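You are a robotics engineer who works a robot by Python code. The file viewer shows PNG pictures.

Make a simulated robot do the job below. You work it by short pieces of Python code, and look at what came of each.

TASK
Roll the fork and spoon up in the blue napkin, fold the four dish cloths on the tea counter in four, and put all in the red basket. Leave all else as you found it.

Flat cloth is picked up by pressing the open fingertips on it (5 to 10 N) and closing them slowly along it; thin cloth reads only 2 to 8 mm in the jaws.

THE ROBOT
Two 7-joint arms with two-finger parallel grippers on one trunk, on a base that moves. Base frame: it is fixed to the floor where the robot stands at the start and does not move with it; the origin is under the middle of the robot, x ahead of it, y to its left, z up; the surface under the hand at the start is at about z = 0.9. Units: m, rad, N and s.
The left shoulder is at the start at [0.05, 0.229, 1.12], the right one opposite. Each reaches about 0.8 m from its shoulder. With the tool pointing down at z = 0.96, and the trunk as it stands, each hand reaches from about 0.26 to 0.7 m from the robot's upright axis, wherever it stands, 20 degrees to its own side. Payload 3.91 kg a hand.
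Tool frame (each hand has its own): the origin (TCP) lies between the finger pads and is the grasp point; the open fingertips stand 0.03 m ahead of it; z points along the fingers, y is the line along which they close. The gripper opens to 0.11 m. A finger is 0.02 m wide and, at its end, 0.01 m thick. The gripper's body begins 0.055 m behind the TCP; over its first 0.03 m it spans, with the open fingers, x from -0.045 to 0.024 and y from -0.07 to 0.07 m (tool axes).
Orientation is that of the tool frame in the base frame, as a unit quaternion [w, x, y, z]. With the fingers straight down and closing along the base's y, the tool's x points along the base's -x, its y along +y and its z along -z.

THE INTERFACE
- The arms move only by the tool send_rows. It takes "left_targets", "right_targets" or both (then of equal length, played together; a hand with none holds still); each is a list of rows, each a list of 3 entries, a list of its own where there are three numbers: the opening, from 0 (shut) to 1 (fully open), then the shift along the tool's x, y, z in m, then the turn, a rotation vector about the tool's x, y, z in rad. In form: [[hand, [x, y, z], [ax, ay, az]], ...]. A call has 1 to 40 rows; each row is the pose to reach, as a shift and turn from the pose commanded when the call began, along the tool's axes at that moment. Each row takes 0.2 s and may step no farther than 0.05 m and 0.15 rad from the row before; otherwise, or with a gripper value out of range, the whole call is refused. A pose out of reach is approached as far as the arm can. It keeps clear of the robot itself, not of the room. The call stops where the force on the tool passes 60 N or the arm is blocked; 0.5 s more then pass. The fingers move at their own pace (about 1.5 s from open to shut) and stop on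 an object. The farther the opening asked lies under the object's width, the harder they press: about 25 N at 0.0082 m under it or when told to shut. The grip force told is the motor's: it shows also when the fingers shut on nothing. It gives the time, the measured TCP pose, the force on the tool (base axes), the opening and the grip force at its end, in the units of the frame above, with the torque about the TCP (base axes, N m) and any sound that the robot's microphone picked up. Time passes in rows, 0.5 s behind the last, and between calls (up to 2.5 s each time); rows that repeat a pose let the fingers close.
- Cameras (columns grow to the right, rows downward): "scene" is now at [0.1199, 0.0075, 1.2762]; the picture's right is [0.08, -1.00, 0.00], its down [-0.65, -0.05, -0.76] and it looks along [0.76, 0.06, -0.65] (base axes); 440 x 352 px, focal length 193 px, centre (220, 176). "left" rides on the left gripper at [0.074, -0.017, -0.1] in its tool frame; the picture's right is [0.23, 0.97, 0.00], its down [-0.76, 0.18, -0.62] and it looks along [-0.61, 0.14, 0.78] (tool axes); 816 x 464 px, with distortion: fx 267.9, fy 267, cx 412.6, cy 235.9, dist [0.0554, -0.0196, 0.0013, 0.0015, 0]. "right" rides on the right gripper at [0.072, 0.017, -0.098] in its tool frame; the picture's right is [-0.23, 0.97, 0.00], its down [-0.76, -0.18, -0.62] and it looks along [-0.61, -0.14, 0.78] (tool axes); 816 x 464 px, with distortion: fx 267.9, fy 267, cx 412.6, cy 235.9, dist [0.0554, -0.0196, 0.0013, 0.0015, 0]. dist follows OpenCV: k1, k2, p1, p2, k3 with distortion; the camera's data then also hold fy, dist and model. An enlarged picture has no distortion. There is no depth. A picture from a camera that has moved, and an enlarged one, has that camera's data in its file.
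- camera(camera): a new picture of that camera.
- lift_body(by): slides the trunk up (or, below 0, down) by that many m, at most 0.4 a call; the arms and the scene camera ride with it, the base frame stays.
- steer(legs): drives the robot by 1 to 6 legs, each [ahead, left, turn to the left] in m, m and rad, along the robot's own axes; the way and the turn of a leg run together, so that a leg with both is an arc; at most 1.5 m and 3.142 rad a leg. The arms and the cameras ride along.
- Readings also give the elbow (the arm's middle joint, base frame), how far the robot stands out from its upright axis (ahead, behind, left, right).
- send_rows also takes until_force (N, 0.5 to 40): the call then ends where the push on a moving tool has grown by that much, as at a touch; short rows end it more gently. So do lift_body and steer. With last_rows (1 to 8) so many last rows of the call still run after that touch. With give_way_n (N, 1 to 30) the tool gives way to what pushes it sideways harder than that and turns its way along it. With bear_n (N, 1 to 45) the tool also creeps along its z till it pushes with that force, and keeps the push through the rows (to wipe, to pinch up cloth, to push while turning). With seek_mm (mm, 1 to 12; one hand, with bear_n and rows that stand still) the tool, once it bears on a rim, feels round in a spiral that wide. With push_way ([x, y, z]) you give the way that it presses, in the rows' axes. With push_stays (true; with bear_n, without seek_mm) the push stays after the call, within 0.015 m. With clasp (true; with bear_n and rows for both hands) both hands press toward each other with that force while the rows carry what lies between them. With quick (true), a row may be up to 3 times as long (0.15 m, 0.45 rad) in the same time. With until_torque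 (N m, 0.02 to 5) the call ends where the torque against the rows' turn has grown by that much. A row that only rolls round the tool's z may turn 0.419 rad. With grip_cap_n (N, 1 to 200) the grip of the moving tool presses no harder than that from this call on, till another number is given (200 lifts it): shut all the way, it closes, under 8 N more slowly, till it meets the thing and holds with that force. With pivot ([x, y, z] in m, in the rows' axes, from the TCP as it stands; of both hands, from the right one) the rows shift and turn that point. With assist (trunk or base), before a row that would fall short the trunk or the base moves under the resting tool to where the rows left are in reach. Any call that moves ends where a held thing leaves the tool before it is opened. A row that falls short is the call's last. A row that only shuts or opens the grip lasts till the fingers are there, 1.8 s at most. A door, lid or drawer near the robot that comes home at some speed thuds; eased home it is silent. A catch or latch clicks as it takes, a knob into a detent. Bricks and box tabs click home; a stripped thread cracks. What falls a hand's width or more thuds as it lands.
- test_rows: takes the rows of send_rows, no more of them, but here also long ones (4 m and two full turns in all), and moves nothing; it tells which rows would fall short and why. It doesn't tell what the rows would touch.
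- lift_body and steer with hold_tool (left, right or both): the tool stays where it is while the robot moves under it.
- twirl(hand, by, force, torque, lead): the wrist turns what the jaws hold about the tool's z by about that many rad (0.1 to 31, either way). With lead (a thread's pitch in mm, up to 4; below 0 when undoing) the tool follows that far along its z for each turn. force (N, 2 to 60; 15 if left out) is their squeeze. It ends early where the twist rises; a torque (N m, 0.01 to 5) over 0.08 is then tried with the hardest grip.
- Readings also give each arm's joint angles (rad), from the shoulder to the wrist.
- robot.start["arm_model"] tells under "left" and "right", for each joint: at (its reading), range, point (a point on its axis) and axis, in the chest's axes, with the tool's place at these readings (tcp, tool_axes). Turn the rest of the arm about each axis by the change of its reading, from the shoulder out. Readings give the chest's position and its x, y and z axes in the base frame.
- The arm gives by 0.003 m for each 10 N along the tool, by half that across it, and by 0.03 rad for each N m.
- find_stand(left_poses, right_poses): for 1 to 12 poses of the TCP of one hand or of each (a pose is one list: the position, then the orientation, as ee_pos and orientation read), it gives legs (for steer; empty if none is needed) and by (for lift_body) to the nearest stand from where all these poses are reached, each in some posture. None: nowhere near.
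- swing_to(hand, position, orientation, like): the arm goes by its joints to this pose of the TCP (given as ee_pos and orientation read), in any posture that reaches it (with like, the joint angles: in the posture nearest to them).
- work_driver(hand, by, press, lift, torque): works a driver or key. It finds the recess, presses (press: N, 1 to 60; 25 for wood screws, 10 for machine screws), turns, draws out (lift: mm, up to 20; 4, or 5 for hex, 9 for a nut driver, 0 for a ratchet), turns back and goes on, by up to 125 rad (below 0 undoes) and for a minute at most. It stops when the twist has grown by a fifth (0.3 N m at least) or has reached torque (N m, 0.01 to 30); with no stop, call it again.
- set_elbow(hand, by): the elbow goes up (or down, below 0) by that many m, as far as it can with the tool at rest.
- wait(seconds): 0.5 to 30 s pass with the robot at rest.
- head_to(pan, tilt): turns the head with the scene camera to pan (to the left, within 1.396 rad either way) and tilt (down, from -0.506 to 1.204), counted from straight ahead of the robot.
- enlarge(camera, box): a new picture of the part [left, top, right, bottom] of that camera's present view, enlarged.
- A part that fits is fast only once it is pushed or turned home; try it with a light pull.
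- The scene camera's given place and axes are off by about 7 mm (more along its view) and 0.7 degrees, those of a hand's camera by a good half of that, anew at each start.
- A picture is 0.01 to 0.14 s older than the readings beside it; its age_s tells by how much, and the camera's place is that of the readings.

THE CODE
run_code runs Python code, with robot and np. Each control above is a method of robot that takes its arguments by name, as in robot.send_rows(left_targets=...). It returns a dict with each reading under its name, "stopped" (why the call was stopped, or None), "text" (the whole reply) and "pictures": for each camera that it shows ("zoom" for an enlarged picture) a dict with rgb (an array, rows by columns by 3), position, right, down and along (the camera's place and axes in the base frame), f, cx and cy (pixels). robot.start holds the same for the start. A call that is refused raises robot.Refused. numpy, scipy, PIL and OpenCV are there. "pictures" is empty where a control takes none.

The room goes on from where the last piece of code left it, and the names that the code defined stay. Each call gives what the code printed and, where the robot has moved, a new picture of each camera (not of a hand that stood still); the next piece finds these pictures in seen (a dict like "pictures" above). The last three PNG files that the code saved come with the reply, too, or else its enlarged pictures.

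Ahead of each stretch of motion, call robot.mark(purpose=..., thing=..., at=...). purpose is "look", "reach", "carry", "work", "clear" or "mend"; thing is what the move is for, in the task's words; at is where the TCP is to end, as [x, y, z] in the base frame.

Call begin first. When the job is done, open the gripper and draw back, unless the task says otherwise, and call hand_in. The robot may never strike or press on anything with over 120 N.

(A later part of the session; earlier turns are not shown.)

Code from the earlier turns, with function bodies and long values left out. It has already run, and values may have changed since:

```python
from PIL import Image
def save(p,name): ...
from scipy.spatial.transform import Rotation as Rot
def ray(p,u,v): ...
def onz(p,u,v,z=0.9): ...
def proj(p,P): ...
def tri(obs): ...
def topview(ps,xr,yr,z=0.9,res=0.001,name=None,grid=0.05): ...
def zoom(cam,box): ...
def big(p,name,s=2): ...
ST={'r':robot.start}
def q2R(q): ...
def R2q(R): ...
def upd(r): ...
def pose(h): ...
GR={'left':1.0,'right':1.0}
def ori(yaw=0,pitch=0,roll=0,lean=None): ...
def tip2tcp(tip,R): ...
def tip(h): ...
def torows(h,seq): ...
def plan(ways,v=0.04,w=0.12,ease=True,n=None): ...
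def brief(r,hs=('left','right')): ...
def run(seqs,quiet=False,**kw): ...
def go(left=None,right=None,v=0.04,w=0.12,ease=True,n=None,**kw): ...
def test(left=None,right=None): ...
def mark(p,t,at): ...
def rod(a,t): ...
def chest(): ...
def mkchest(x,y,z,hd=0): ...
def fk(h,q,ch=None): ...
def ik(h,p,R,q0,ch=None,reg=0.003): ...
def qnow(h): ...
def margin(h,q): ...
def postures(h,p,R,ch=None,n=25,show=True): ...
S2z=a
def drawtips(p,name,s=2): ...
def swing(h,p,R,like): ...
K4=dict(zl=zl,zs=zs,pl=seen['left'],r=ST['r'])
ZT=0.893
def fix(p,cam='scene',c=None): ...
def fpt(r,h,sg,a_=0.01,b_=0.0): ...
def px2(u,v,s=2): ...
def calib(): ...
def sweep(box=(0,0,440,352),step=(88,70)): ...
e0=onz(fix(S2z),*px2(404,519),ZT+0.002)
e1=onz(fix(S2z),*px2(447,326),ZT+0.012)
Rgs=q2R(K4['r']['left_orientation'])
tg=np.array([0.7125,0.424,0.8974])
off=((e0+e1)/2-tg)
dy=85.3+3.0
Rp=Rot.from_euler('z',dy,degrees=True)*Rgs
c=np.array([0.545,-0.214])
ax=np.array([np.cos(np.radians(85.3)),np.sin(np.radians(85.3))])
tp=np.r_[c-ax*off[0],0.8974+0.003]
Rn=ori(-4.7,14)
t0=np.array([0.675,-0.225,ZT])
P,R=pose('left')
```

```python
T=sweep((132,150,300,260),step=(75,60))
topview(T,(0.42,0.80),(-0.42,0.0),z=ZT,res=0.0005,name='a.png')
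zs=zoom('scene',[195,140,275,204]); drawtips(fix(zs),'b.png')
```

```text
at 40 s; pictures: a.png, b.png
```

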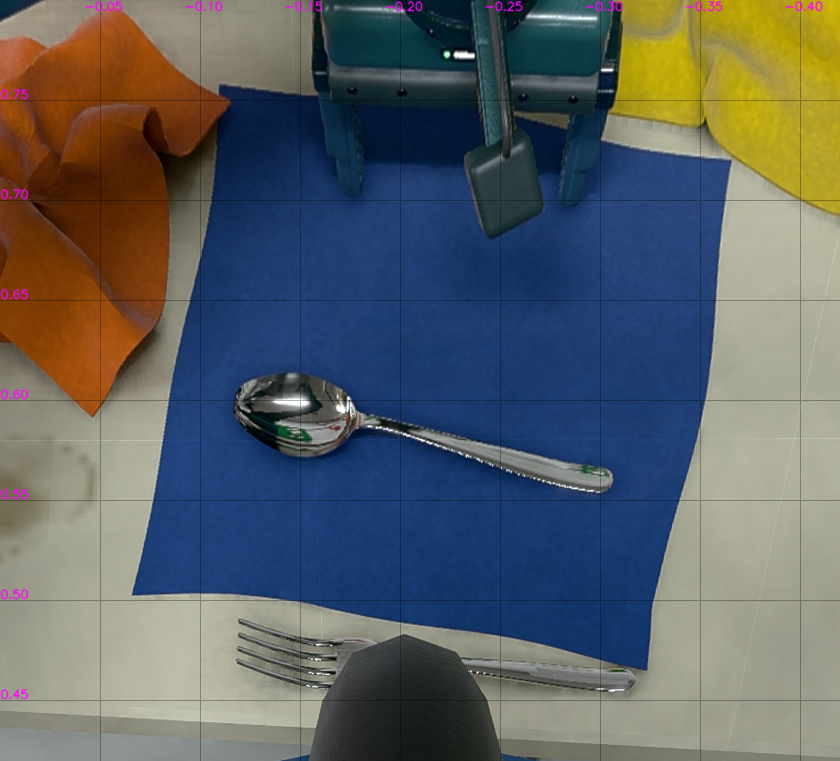

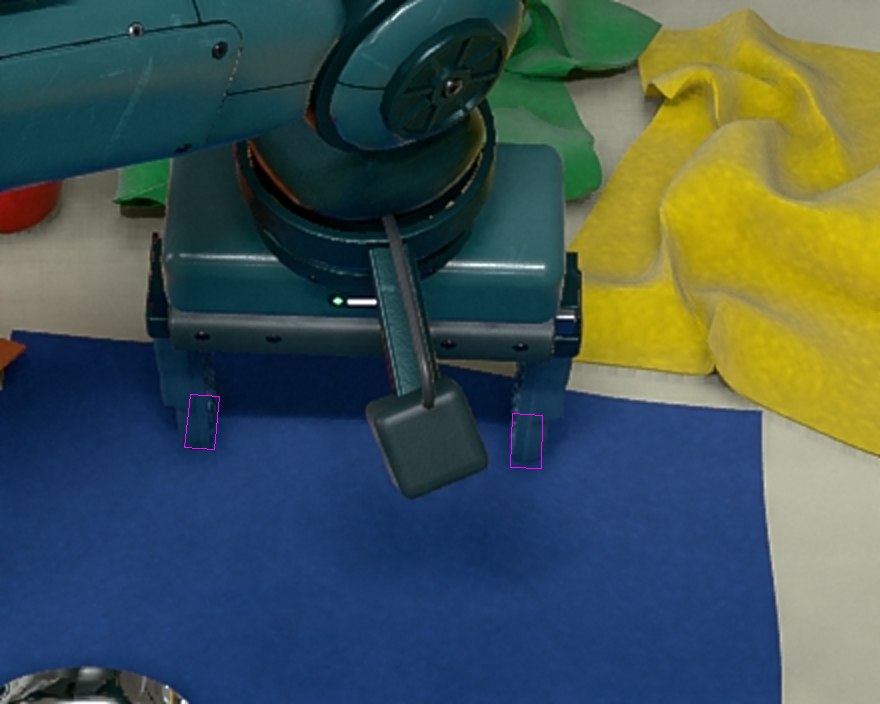

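```python
mark('clear','blue napkin',[0.52,0.02,1.02])
P,R=pose('left')
go(left=[(P+[-0.005,0.005,0.05],R,0.9),([0.62,-0.10,1.04],ori(-45,5),0.6),([0.52,0.02,1.02],ori(-98),0.35)],v=0.045,w=0.14)
Rf=ori(87.4)
pf=tip2tcp([0.463,-0.215,ZT],Rf)
q,ep,er=ik('right',pf,Rf,np.array([1.3,0.6,-1.6,1.5,1.4,-1.3,-0.5])); print(q.round(2),ep,er)
pp=tip2tcp([0.475,-0.27,ZT+0.13],Rf)
q,ep,er=ik('right',pp,Rf,q); print(q.round(2),ep,er)
q0=qnow('right')
for t in np.linspace(0,1,11):
    a_,B_,pts,_=fk('right',q0+(q-q0)*t); print(a_.round(3),B_[:,2].round(2),pts[3].round(2),pts[5].round(2))
```

```text
t=42.9 stopped=None
 left tcp [0.5205 0.0197 1.0201] tip [0.5204 0.0198 0.9901] F [-0.3, -0.1, -0.1] w 0.0404 gf 0.0 elbow [0.363, 0.2721, 1.251] q [ 1.48  0.96 -1.67  2.03  1.45 -1.45 -0.63]
  | left joints allow a turn about the tool's z of: [2.269, -3.665]
[ 1.21  0.33 -1.71  1.87  1.16 -1.44  0.06] 3.354322715057724e-06 1.0088357189817966e-05
[ 1.42  0.53 -1.51  2.07  1.45 -1.62  0.01] 2.1461869304907464e-06 1.7936037418884518e-06
[ 0.519 -0.499  1.201] [-0. -0. -1.] [ 0.31 -0.7   1.32] [ 0.52 -0.5   1.39]
[ 0.515 -0.397  1.202] [-0.05  0.4  -0.91] [ 0.33 -0.69  1.32] [ 0.53 -0.47  1.38]
[ 0.508 -0.309  1.233] [-0.11  0.73 -0.67] [ 0.34 -0.68  1.32] [ 0.53 -0.45  1.36]
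[ 0.514 -0.247  1.277] [-0.08  0.93 -0.35] [ 0.36 -0.67  1.31] [ 0.53 -0.42  1.34]
[ 0.541 -0.21   1.313] [ 0.06  0.99 -0.08] [ 0.38 -0.66  1.3 ] [ 0.53 -0.4   1.33]
[ 0.582 -0.195  1.321] [0.3  0.95 0.05] [ 0.39 -0.65  1.3 ] [ 0.52 -0.38  1.31]
[ 0.621 -0.193  1.289] [ 0.54  0.84 -0.04] [ 0.41 -0.63  1.28] [ 0.52 -0.35  1.3 ]
[ 0.635 -0.198  1.225] [ 0.65  0.7  -0.3 ] [ 0.42 -0.62  1.27] [ 0.51 -0.33  1.28]
[ 0.611 -0.212  1.148] [ 0.58  0.51 -0.63] [ 0.43 -0.6   1.26] [ 0.5  -0.31  1.27]
[ 0.552 -0.235  1.084] [ 0.34  0.29 -0.9 ] [ 0.44 -0.59  1.25] [ 0.49 -0.29  1.25]
[ 0.475 -0.27   1.053] [ 0. -0. -1.] [ 0.45 -0.57  1.23] [ 0.48 -0.27  1.24]
at 43 s; pictures: scene, left
```

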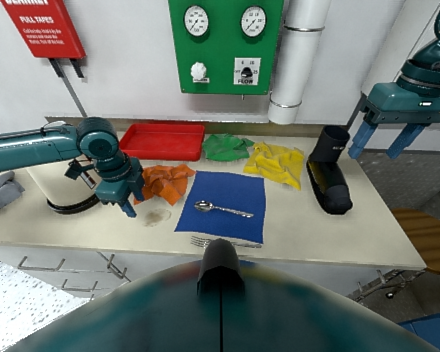

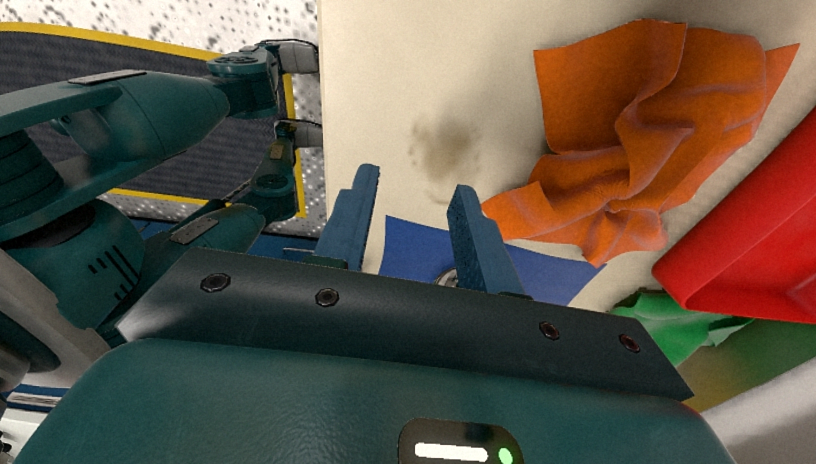

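```python
mark('reach','fork',pf)
swing('right',pp,Rf,q)
go(right=[(tip2tcp([0.464,-0.218,ZT+0.04],Rf),Rf,0.22)],v=0.025)
pr=robot.camera(camera='right')['pictures']['right']
zr=zoom('right',[280,60,540,270]); drawtips(zr,'a.png',1.5)
zs=zoom('scene',[180,195,270,267]); drawtips(fix(zs),'b.png')
topview([pr,zr],(0.42,0.62),(-0.36,-0.08),z=ZT+0.01,res=0.0004,name='c.png',grid=0.02)
```

```text
t=47.7 stopped=None
 right tcp [ 0.4747 -0.2697  1.0533] tip [ 0.4747 -0.2698  1.0233] F [0.2, 0.1, 0.0] w 0.0661 gf 0.0 elbow [0.4451, -0.5678, 1.225] q [ 1.41  0.53 -1.49  2.08  1.45 -1.64  0.01]
t=49.2 stopped=None
 right tcp [ 0.464  -0.2177  0.9629] tip [ 0.4639 -0.2177  0.9329] F [0.1, 0.2, 0.1] w 0.0243 gf 0.0 elbow [0.4522, -0.5181, 1.173] q [ 1.25  0.35 -1.62  1.93  1.23 -1.52  0.07]
  | right joints allow a turn about the tool's z of: [3.142, -3.142]
at 49 s; pictures: scene, right, a.png, b.png, c.png
```

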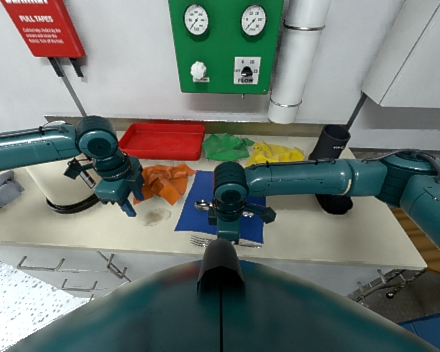

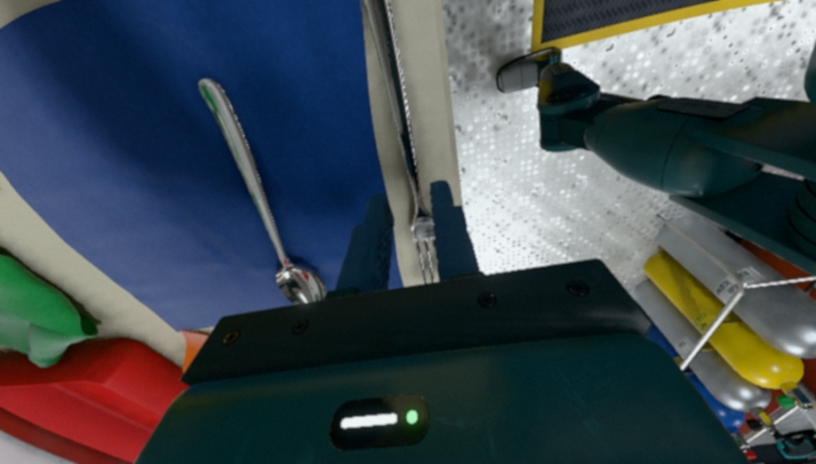

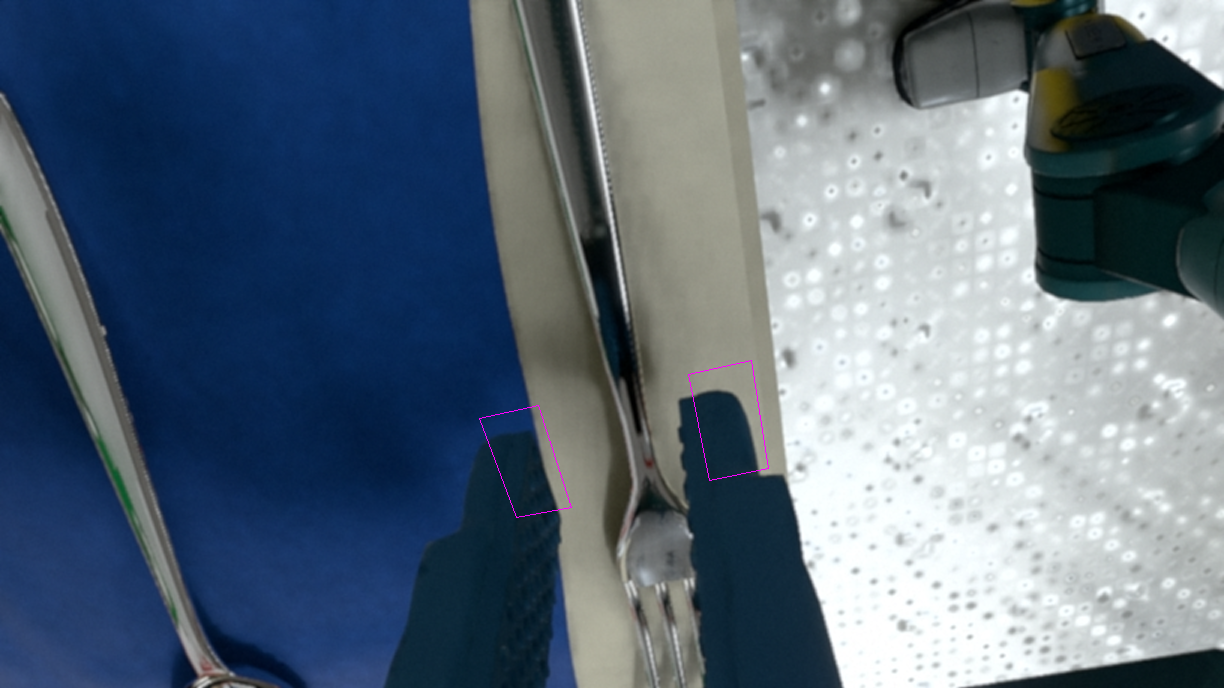

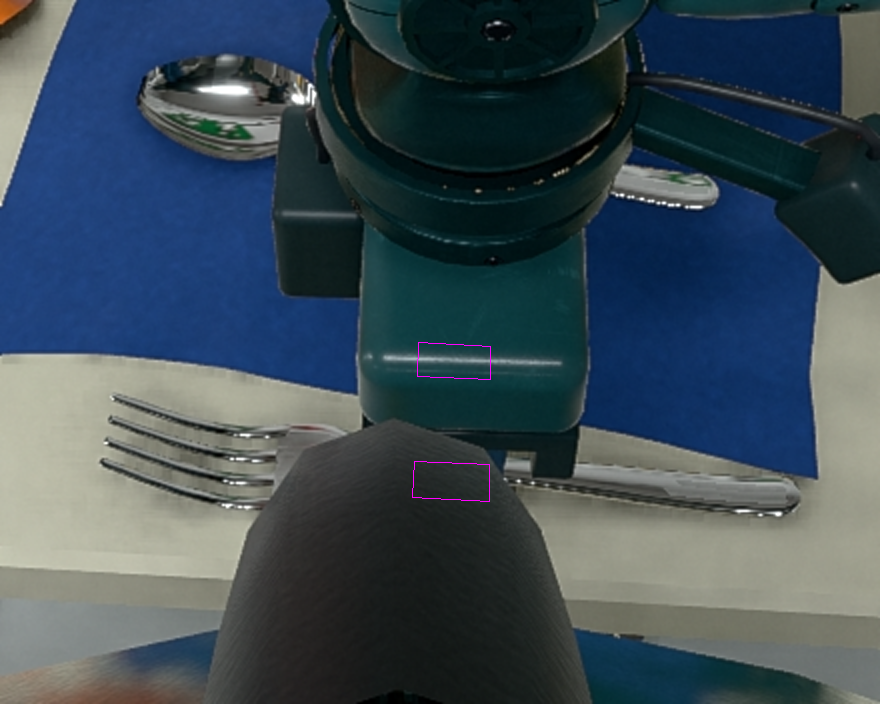

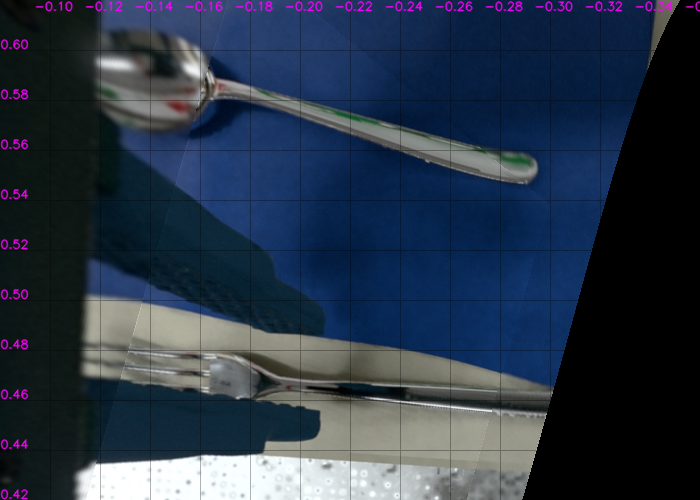

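```python
K5=dict(zr=zr,pr=pr,r=ST['r'],T=T)
go(right=[(tip2tcp([0.4628,-0.218,ZT+0.012],Rf),Rf,0.19)],v=0.015,quiet=True)
r=go(right=[(tip2tcp([0.4628,-0.218,ZT-0.008],Rf),Rf,0.19)],v=0.004,ease=False,until_force=2)
zR=tip('right')[2]; print('touch',zR)
P,R=pose('right')
r=run({'right':[(P+[0,0,0.003],R,0.19),(P+[0,0,0.003],R,0.0)]},grip_cap_n=25)
assert r['right_grip_width']>0.003
Rs_=ori(80)
mark('carry','fork',tip2tcp([0.571,-0.213,zR+0.018],Rs_))
go(right=[(P+[0.008,0,0.04],R,0),(tip2tcp([0.571,-0.213,zR+0.04],Rs_),Rs_,0)],v=0.025)
pr=robot.camera(camera='right')['pictures']['right']
zr=zoom('right',[280,0,540,290]); big(zr,'a.png',1.8)
zs=zoom('scene',[180,165,270,237]); drawtips(fix(zs),'b.png')
```

```text
t=51.2 stopped=stopped in row 3 (right hand): the force on the tool changed by as much as was asked; the commanded pose now lies on the row's line, as far along as the tool got
 right tcp [ 0.4636 -0.218   0.9318] tip [ 0.4636 -0.218   0.9018] F [0.1, 0.0, 0.9] w 0.0213 gf 0.2 elbow [0.447, -0.516, 1.1579] q [ 1.2   0.35 -1.66  1.89  1.17 -1.48  0.05]
  | right joints allow a turn about the tool's z of: [3.316, -3.142] stopped in row 3 (right hand): the force on the tool changed by as much as was asked; the commanded pose now lies on the row's line, as far along as the tool got
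touch 0.9018000599873426
t=52.0 stopped=None
 right tcp [ 0.4635 -0.2181  0.9343] tip [ 0.4635 -0.2181  0.9043] F [-0.2, 0.3, 0.0] w 0.0065 gf 25.2 elbow [0.447, -0.517, 1.1592] q [ 1.2   0.35 -1.66  1.89  1.17 -1.48  0.05]
  | right joints allow a turn about the tool's z of: [3.316, -3.142]
t=53.8 stopped=None
 right tcp [ 0.5708 -0.2134  0.9728] tip [ 0.571  -0.2135  0.9428] F [-0.1, 0.1, -0.1] w 0.0065 gf 24.6 elbow [0.462, -0.493, 1.184] q [ 1.28  0.27 -1.54  1.54  1.29 -1.52 -0.13]
  | right joints allow a turn about the tool's z of: [3.491, -2.793]
at 54 s; pictures: scene, right, a.png, b.png
```

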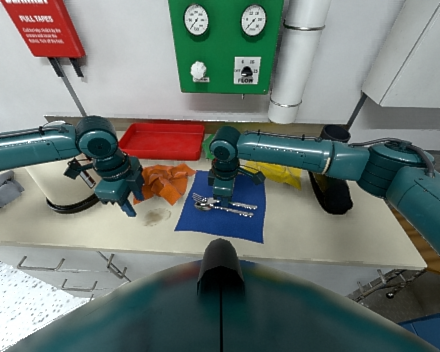

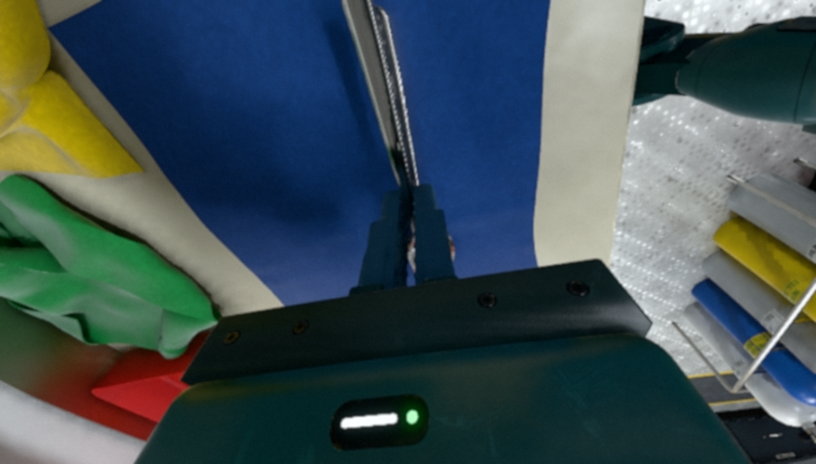

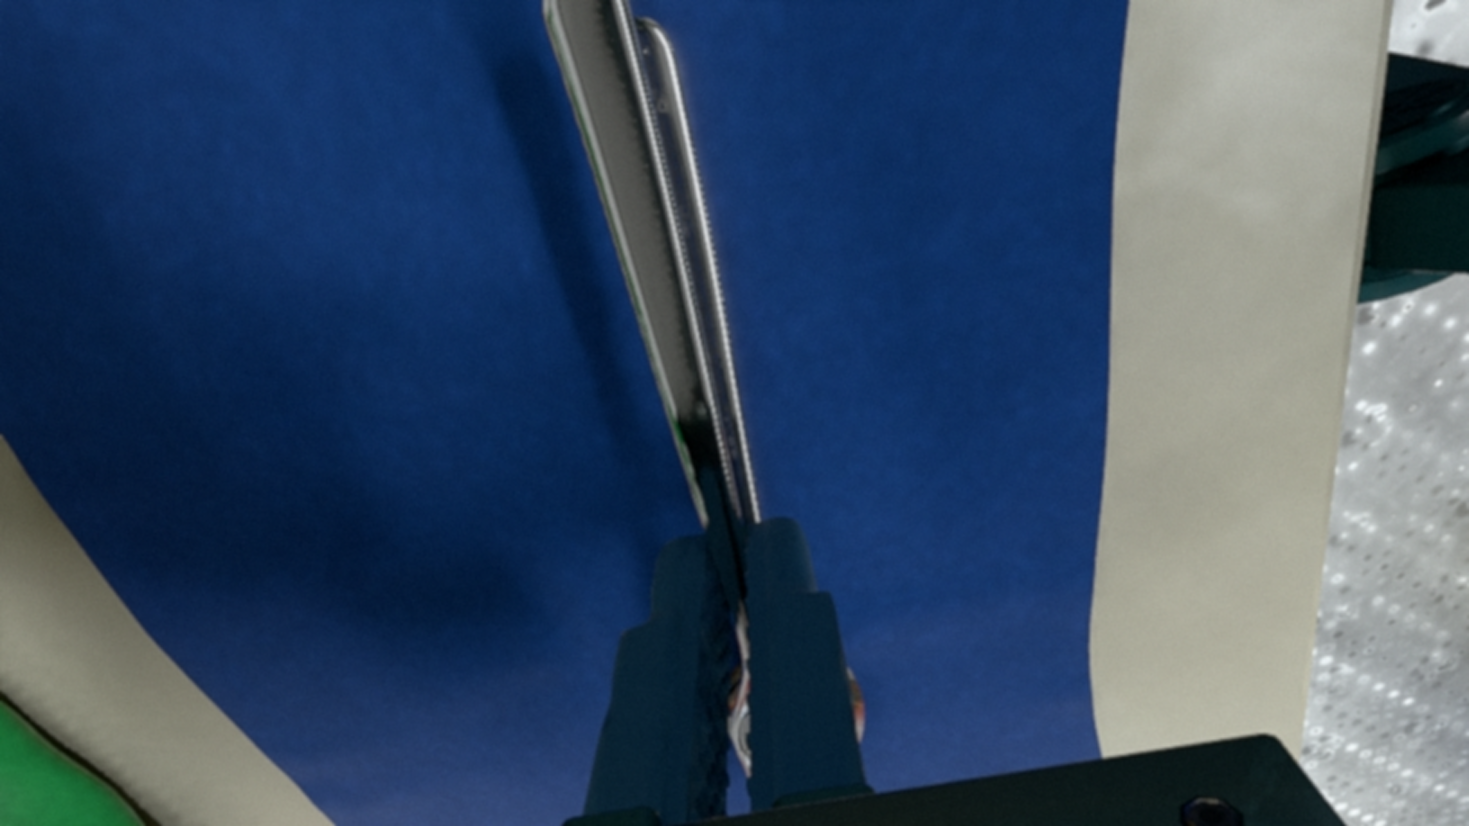

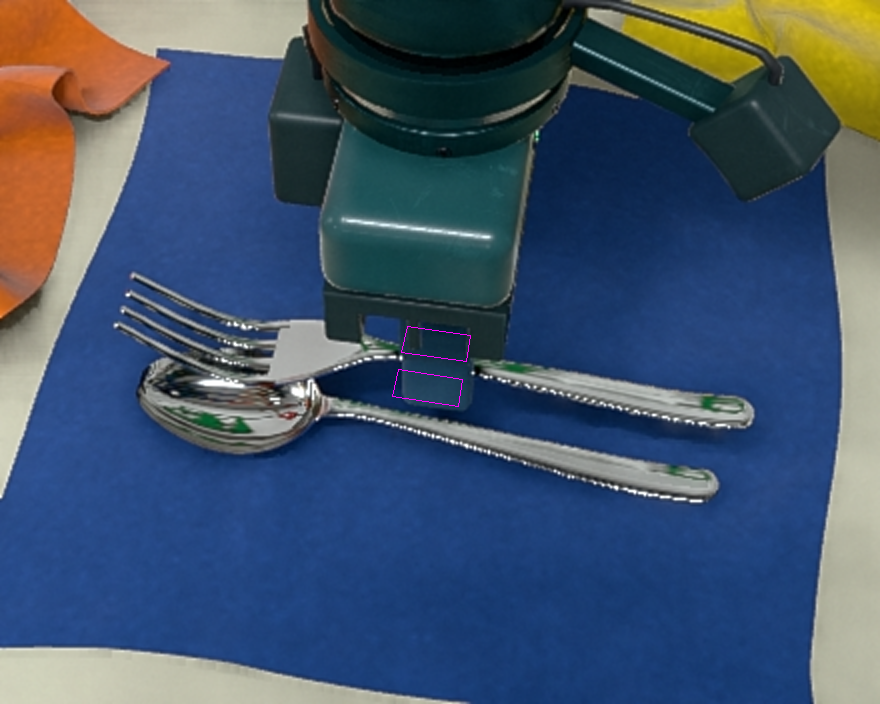

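```python
r=go(right=[(tip2tcp([0.5705,-0.2135,zR+0.004],Rs_),Rs_,0)],v=0.004,ease=False,until_force=1.2)
zs=zoom('scene',[180,165,270,237]); big(zs,'b.png')
zr=zoom('right',[280,0,540,290]); big(zr,'a.png',1.3)
```

```text
t=56.1 stopped=stopped in row 9 (right hand): the force on the tool changed by as much as was asked; the commanded pose now lies on the row's line, as far along as the tool got
 right tcp [ 0.5706 -0.2129  0.9452] tip [ 0.5706 -0.2129  0.9152] F [0.2, -0.1, 0.3] w 0.0065 gf 25.1 elbow [0.4592, -0.4889, 1.1731] q [ 1.25  0.26 -1.57  1.49  1.27 -1.47 -0.15]
  | right joints allow a turn about the tool's z of: [3.665, -2.793] stopped in row 9 (right hand): the force on the tool changed by as much as was asked; the commanded pose now lies on the row's line, as far along as the tool got
at 56 s; pictures: scene, right, b.png, a.png
```

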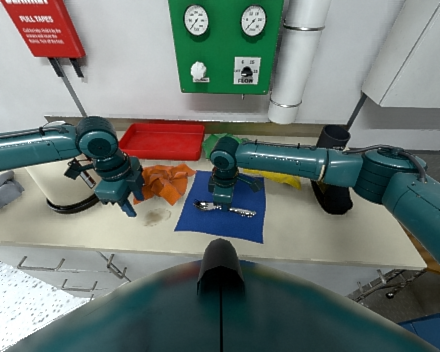

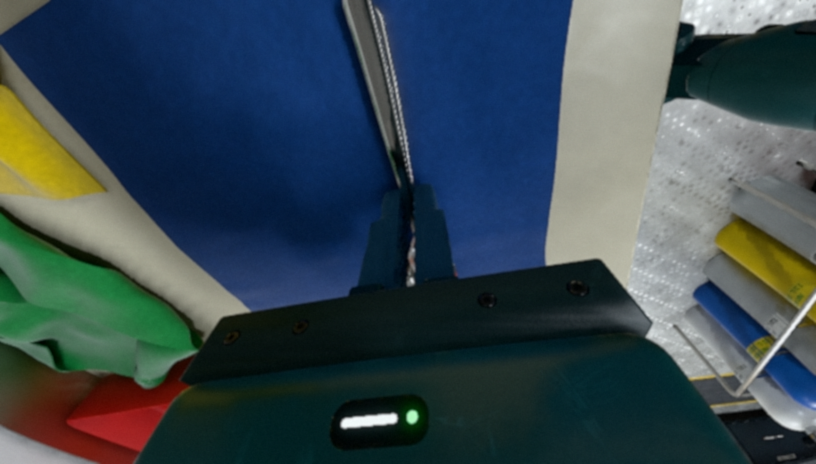

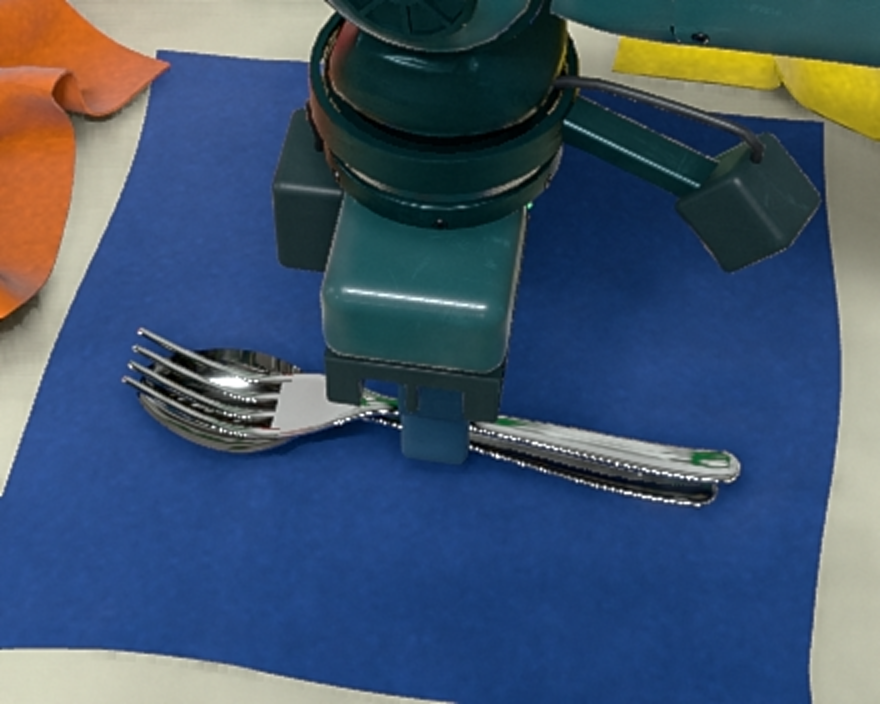

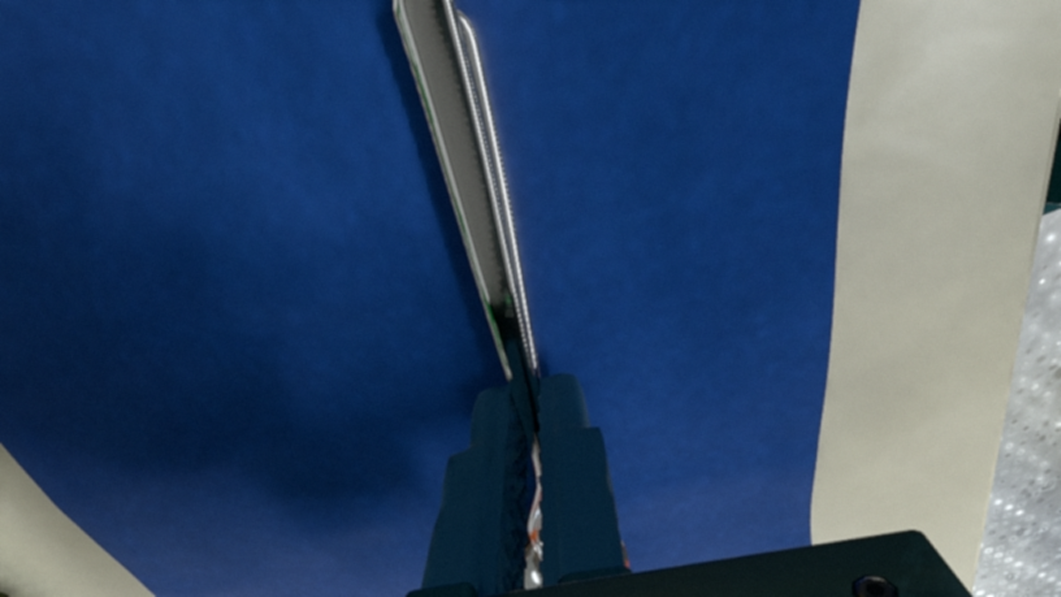

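```python
P,R=pose('right')
go(right=[(P,R,0.17)],n=3,quiet=True)
NA=-8.3; U=np.array([np.cos(np.radians(NA)),np.sin(np.radians(NA)),0]); V=np.array([-U[1],U[0],0]); Z=np.array([0,0,1.0])
ZL=0.893; ZR=0.899
RL=ori(NA-90); RR=ori(NA+90)
eL=np.array([0.502,-0.108,ZL]); eR=np.array([0.476,-0.28,ZR])
gL=eL+0.012*U; gR=eR+0.012*U
mark('reach','blue napkin',tip2tcp(gR,RR))
go(right=[(P+[0,0,0.03],R,0.2),(tip2tcp(gR+[0.02,0.0,0.05],RR),RR,0.365),(tip2tcp(gR+[0,0,0.012],RR),RR,0.365)],
   left=[(None,None,0.365),(tip2tcp(gL+[0,0.02,0.05],RL),RL,0.365),(tip2tcp(gL+[0,0,0.012],RL),RL,0.365)],v=0.03)
zs=zoom('scene',[165,180,275,268]); drawtips(fix(zs),'b.png')
```

```text
t=59.3 stopped=None
 left tcp [ 0.5138 -0.1099  0.9347] tip [ 0.5139 -0.1099  0.9047] F [-0.3, 0.0, 0.3] w 0.0404 gf 0.1 elbow [0.4359, 0.1719, 1.196] q [ 1.31  0.54 -1.74  1.86  1.26 -1.35 -0.34]
 right tcp [ 0.4872 -0.2816  0.9409] tip [ 0.4872 -0.2814  0.9109] F [0.2, 0.0, 0.4] w 0.0402 gf 0.0 elbow [0.4259, -0.5751, 1.1679] q [ 1.2   0.55 -1.61  1.95  1.19 -1.46  0.  ]
  | left joints allow a turn about the tool's z of: [2.618, -3.84] right joints allow a turn about the tool's z of: [3.316, -3.142]
at 59 s; pictures: scene, right, left, b.png
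```

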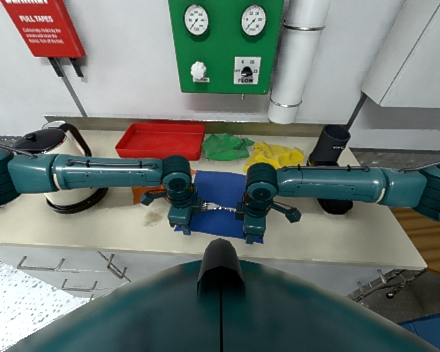

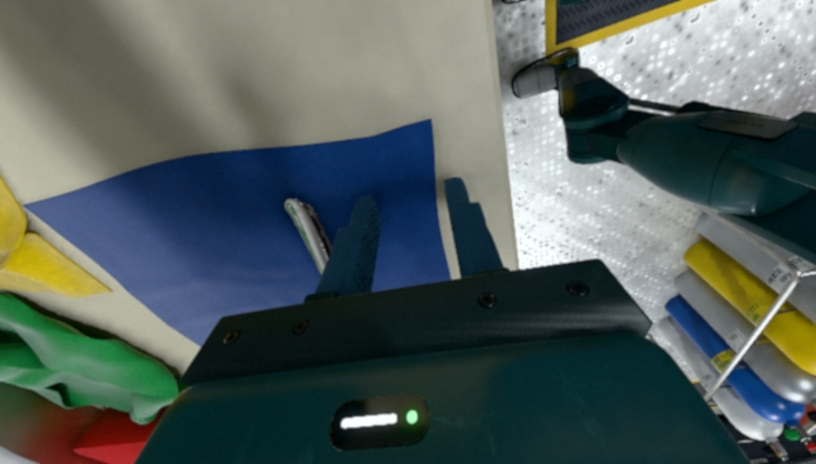

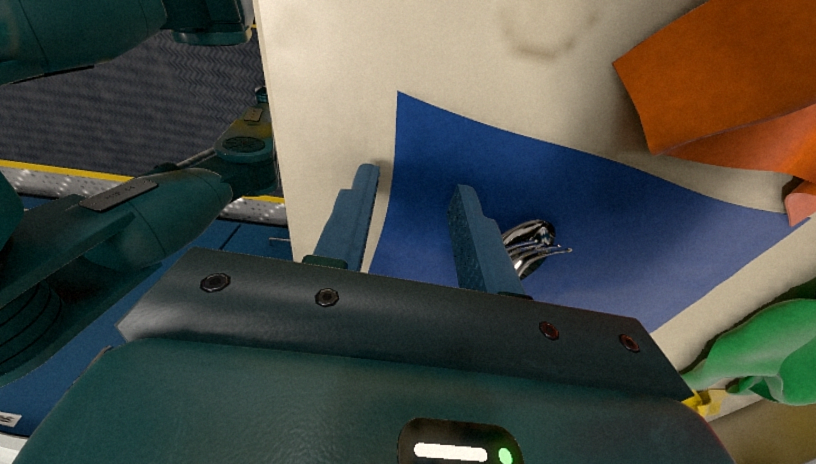

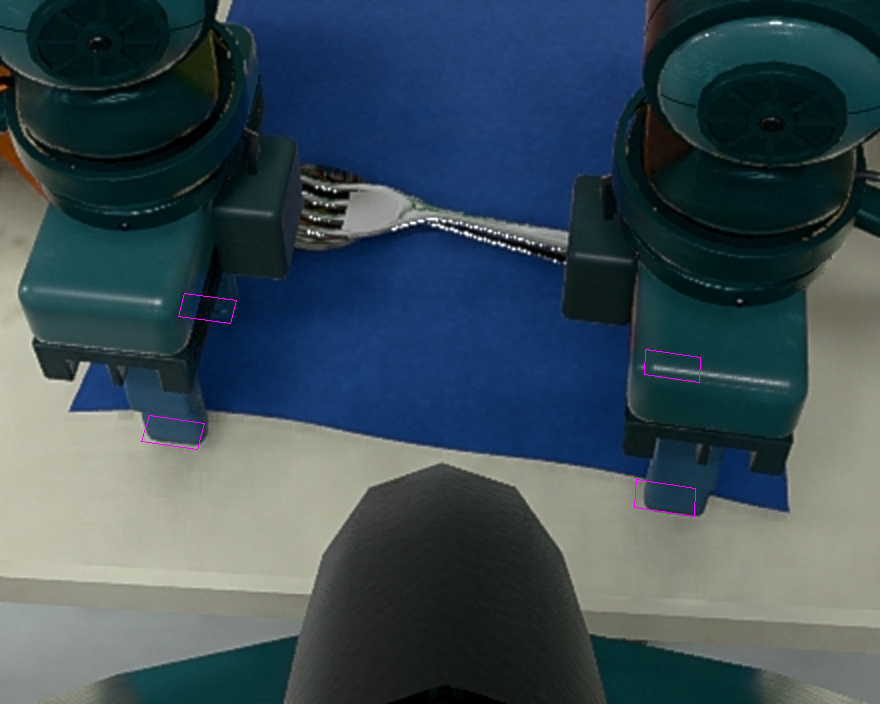

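```python
def pinch(hands,down=0.009,force=6,nclose=9,nwait=3,shift=None,g1=0.0,cap=25):
    seqs={}
    for h in hands:
        P,R=pose(h); g=GR[h]; d=down[h] if isinstance(down,dict) else down
        zt_=R.apply([0,0,1]); dv=zt_*d/abs(zt_[2])
        sh=np.zeros(3) if not shift or h not in shift else np.array(shift[h])
        s=[(P+dv*k/2,R,g) for k in (1,2)]+[(P+dv,R,g)]*nwait
        s+=[(P+dv+sh*k/nclose,R,g+(g1-g)*k/nclose) for k in range(1,nclose+1)]+[(P+dv+sh,R,g1)]
        seqs[h]=s
    return run(seqs,bear_n=force,grip_cap_n=cap)
mark('work','blue napkin',tip2tcp(gR,RR))
r=pinch(['left','right'])
PL,_=pose('left'); PR,_=pose('right')
zs=zoom('scene',[165,180,275,268]); big(zs,'b.png')
zl=zoom('left',[300,110,520,260]); zr=zoom('right',[300,110,520,260])
Image.fromarray(np.hstack([zl['rgb'],zr['rgb']])).save('a.png')
```

```text
t=64.3 stopped=None
 left tcp [ 0.5142 -0.1101  0.9269] tip [ 0.5141 -0.1101  0.8969] F [-1.0, 0.8, 7.2] w 0.0021 gf 24.9 elbow [0.4359, 0.1701, 1.191] q [ 1.3   0.54 -1.74  1.84  1.25 -1.34 -0.36]
 right tcp [ 0.4876 -0.2819  0.9316] tip [ 0.4877 -0.2817  0.9016] F [0.4, -0.1, 5.4] w 0.0021 gf 24.5 elbow [0.424, -0.5742, 1.1631] q [ 1.18  0.55 -1.62  1.94  1.16 -1.45 -0.  ]
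  | left joints allow a turn about the tool's z of: [2.618, -3.84] right joints allow a turn about the tool's z of: [3.491, -3.142]
at 64 s; pictures: scene, right, left, b.png, a.png
```

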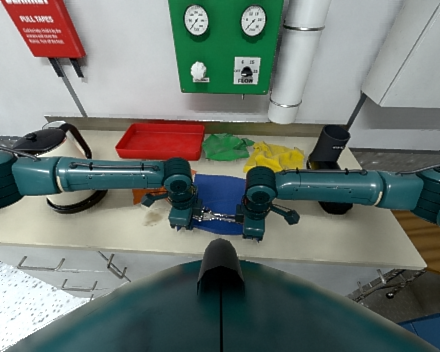

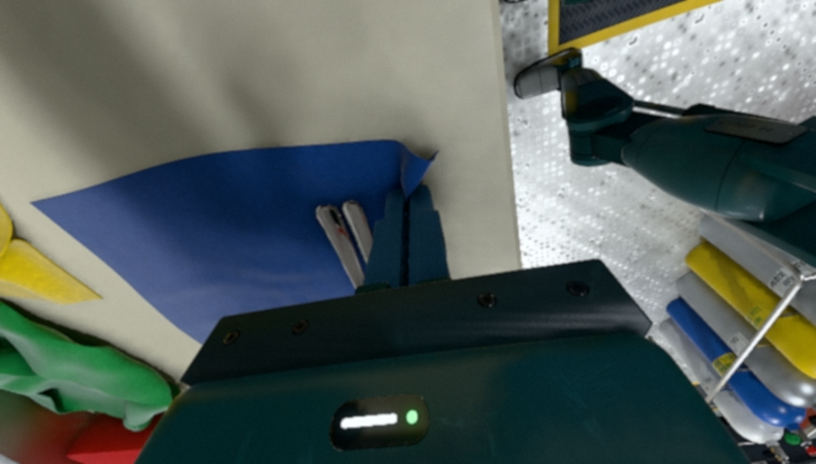

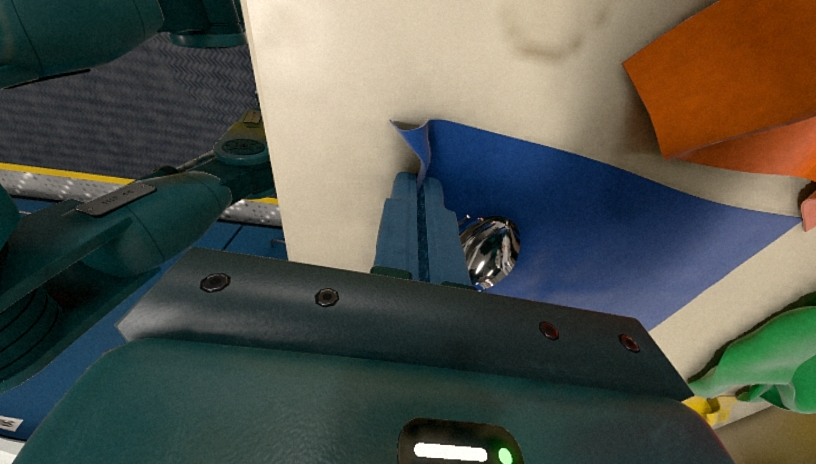

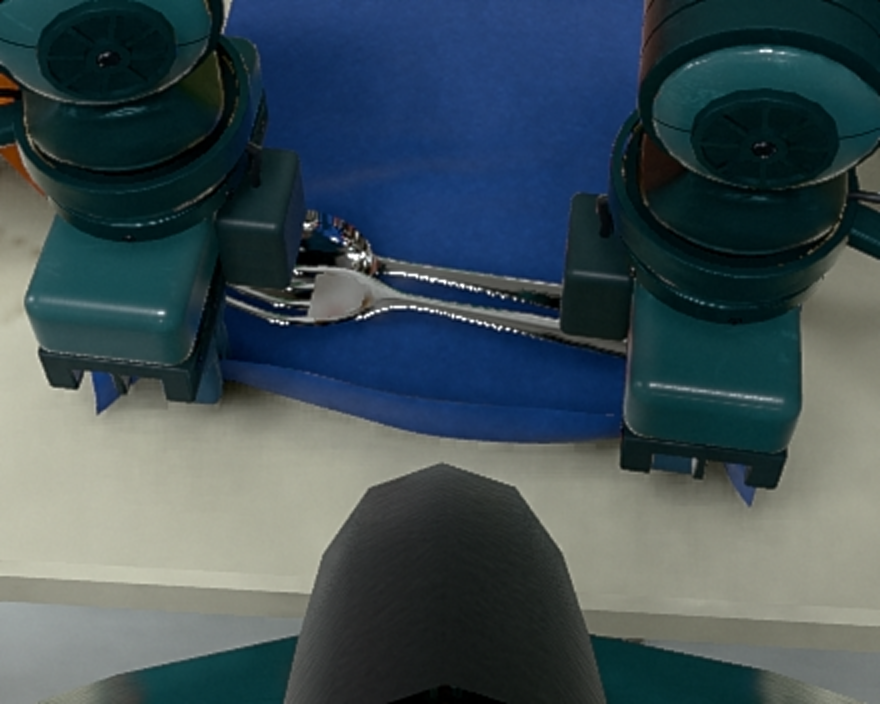

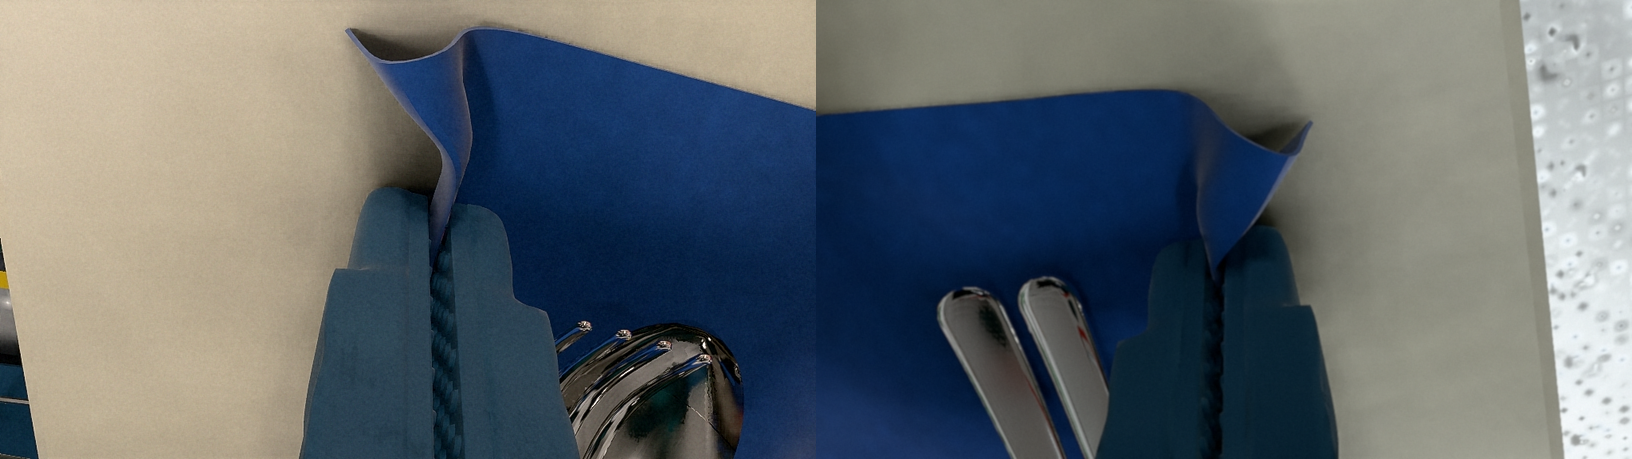

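```python
tL=tip('left'); tR=tip('right')
def wp(t,yaw,d,z,ln,g=0,az=None):
    R=ori(yaw,lean=((NA+180) if az is None else az,ln)); return (tip2tcp(t+d*U+z*Z,R),R,g)
pth=[(0.008,0.022,4),(0.03,0.04,14),(0.066,0.037,25)]
mark('work','blue napkin',wp(tR,NA+90,*pth[-1])[0])
go(left=[wp(tL,NA-90,*a_) for a_ in pth],right=[wp(tR,NA+90,*a_) for a_ in pth],v=0.012,w=0.06)
def look3(box=(165,160,275,248),hb=(240,60,580,280)):
    zs=zoom('scene',box); big(zs,'b.png')
    zl=zoom('left',hb); zr=zoom('right',hb)
    Image.fromarray(np.hstack([zl['rgb'],zr['rgb']])).save('a.png'); return fix(zs),zl,zr
_=look3()
```

```text
t=66.7 stopped=None
 left tcp [ 0.5911 -0.1214  0.9588] tip [ 0.5787 -0.1198  0.9315] F [-0.5, -0.4, 0.1] w 0.0021 gf 24.9 elbow [0.467, 0.081, 1.1951] q [ 1.33  0.23 -1.62  1.09  1.7  -1.69 -0.84]
 right tcp [ 0.5654 -0.2934  0.9629] tip [ 0.5526 -0.2915  0.9358] F [-1.7, -0.3, 0.0] w 0.0021 gf 25.0 elbow [0.449, -0.528, 1.1729] q [ 1.23  0.39 -1.47  1.3   1.66 -1.68 -0.52]
  | left joints allow a turn about the tool's z of: [2.094, -3.84] right joints allow a turn about the tool's z of: [3.491, -2.443]
at 67 s; pictures: scene, right, left, b.png, a.png
```

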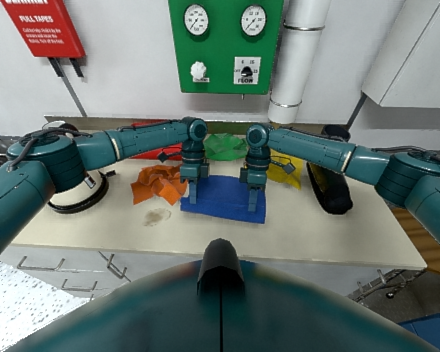

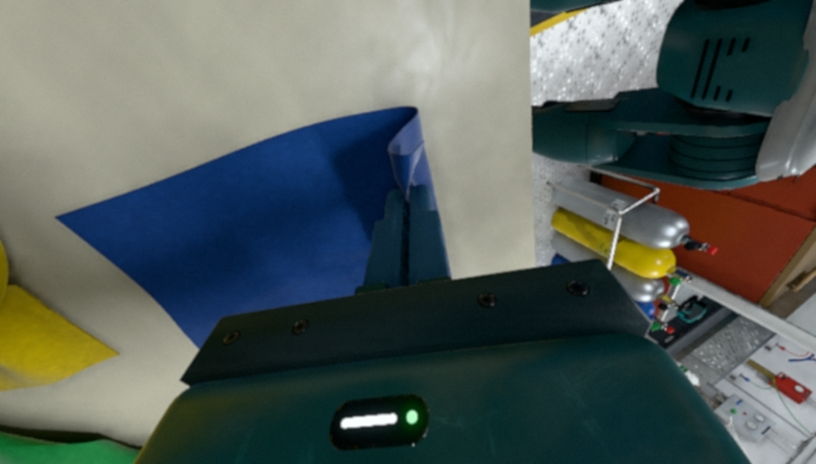

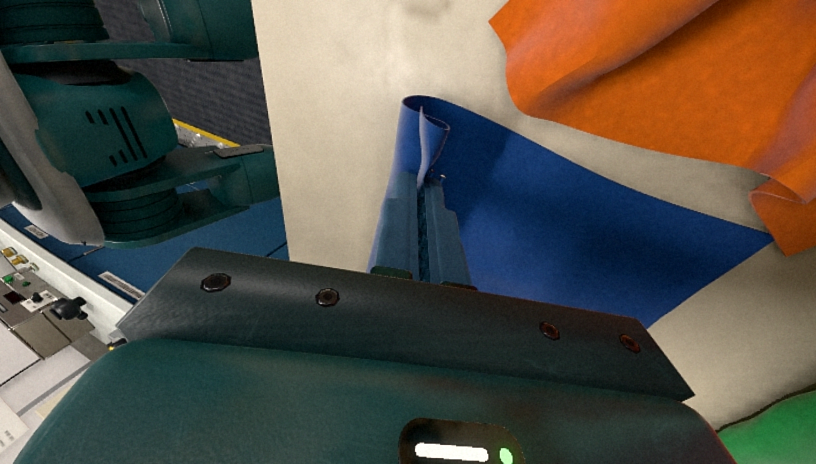

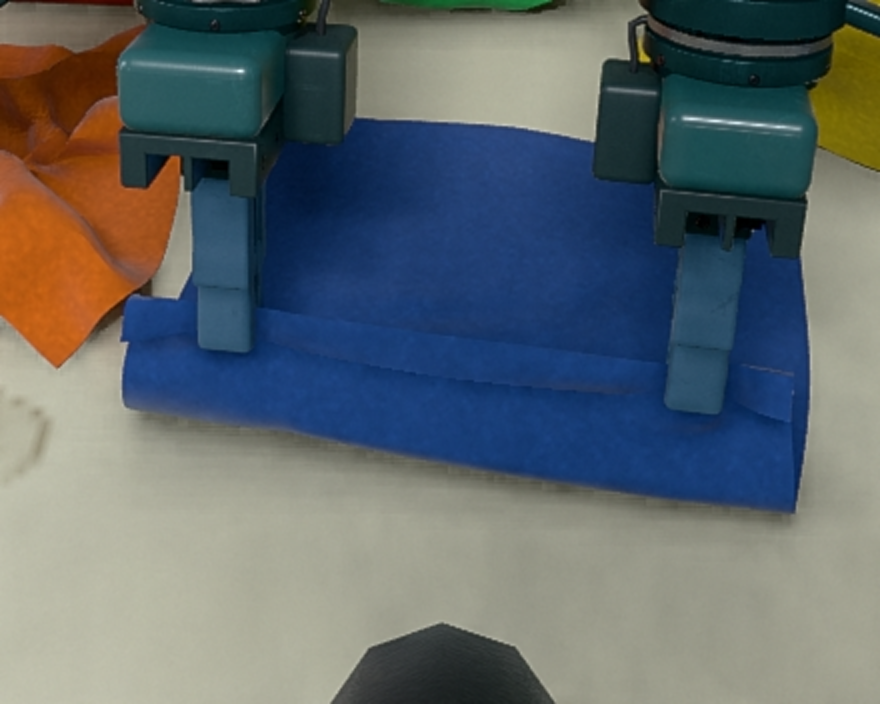

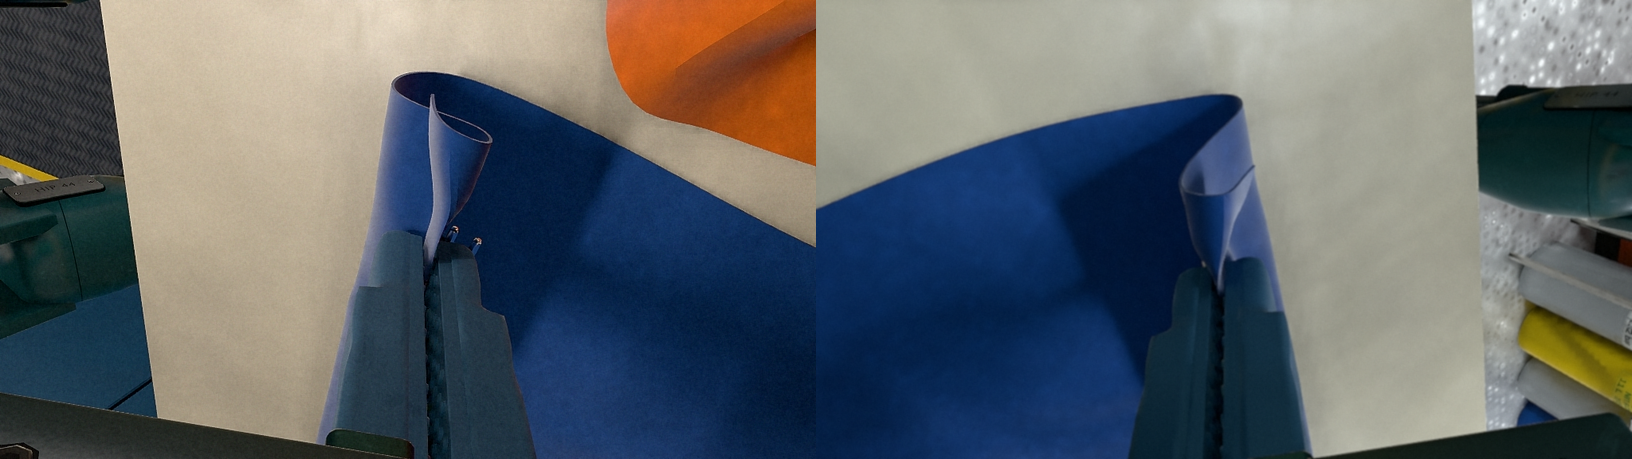

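```python
go(left=[wp(tL,NA-90,0.079,0.03,30)],right=[wp(tR,NA+90,0.081,0.022,30)],v=0.008,w=0.06,quiet=True)
go(left=[wp(tL,NA-90,0.084,0.027,30,0.25),wp(tL,NA-90,0.11,0.055,20,0.36),wp(tL,NA-90,0.15,0.075,0,0.365)],
   right=[wp(tR,NA+90,0.086,0.019,30,0.25),wp(tR,NA+90,0.11,0.05,20,0.36),wp(tR,NA+90,0.15,0.075,0,0.365)],v=[0.002,0.015,0.025],w=0.12)
zs,zl,zr=look3(hb=(100,0,716,300))
topview([zs],(0.45,0.80),(-0.42,0.0),z=ZT+0.002,res=0.0005,name='c.png')
```

```text
t=70.6 stopped=None
 left tcp [ 0.6624 -0.1315  1.0024] tip [ 0.6625 -0.1317  0.9724] F [-0.2, -0.2, 0.1] w 0.0385 gf 0.1 elbow [0.4709, 0.098, 1.232] q [ 1.45  0.29 -1.63  1.22  1.5  -1.44 -0.78]
 right tcp [ 0.6361 -0.3035  1.0071] tip [ 0.6363 -0.3036  0.9771] F [0.2, 0.2, -0.1] w 0.0387 gf 0.0 elbow [0.454, -0.543, 1.2141] q [ 1.37  0.44 -1.51  1.43  1.39 -1.53 -0.44]
  | left joints allow a turn about the tool's z of: [2.094, -3.84] right joints allow a turn about the tool's z of: [3.491, -2.443]
at 71 s; pictures: scene, right, left, b.png, a.png, c.png
```

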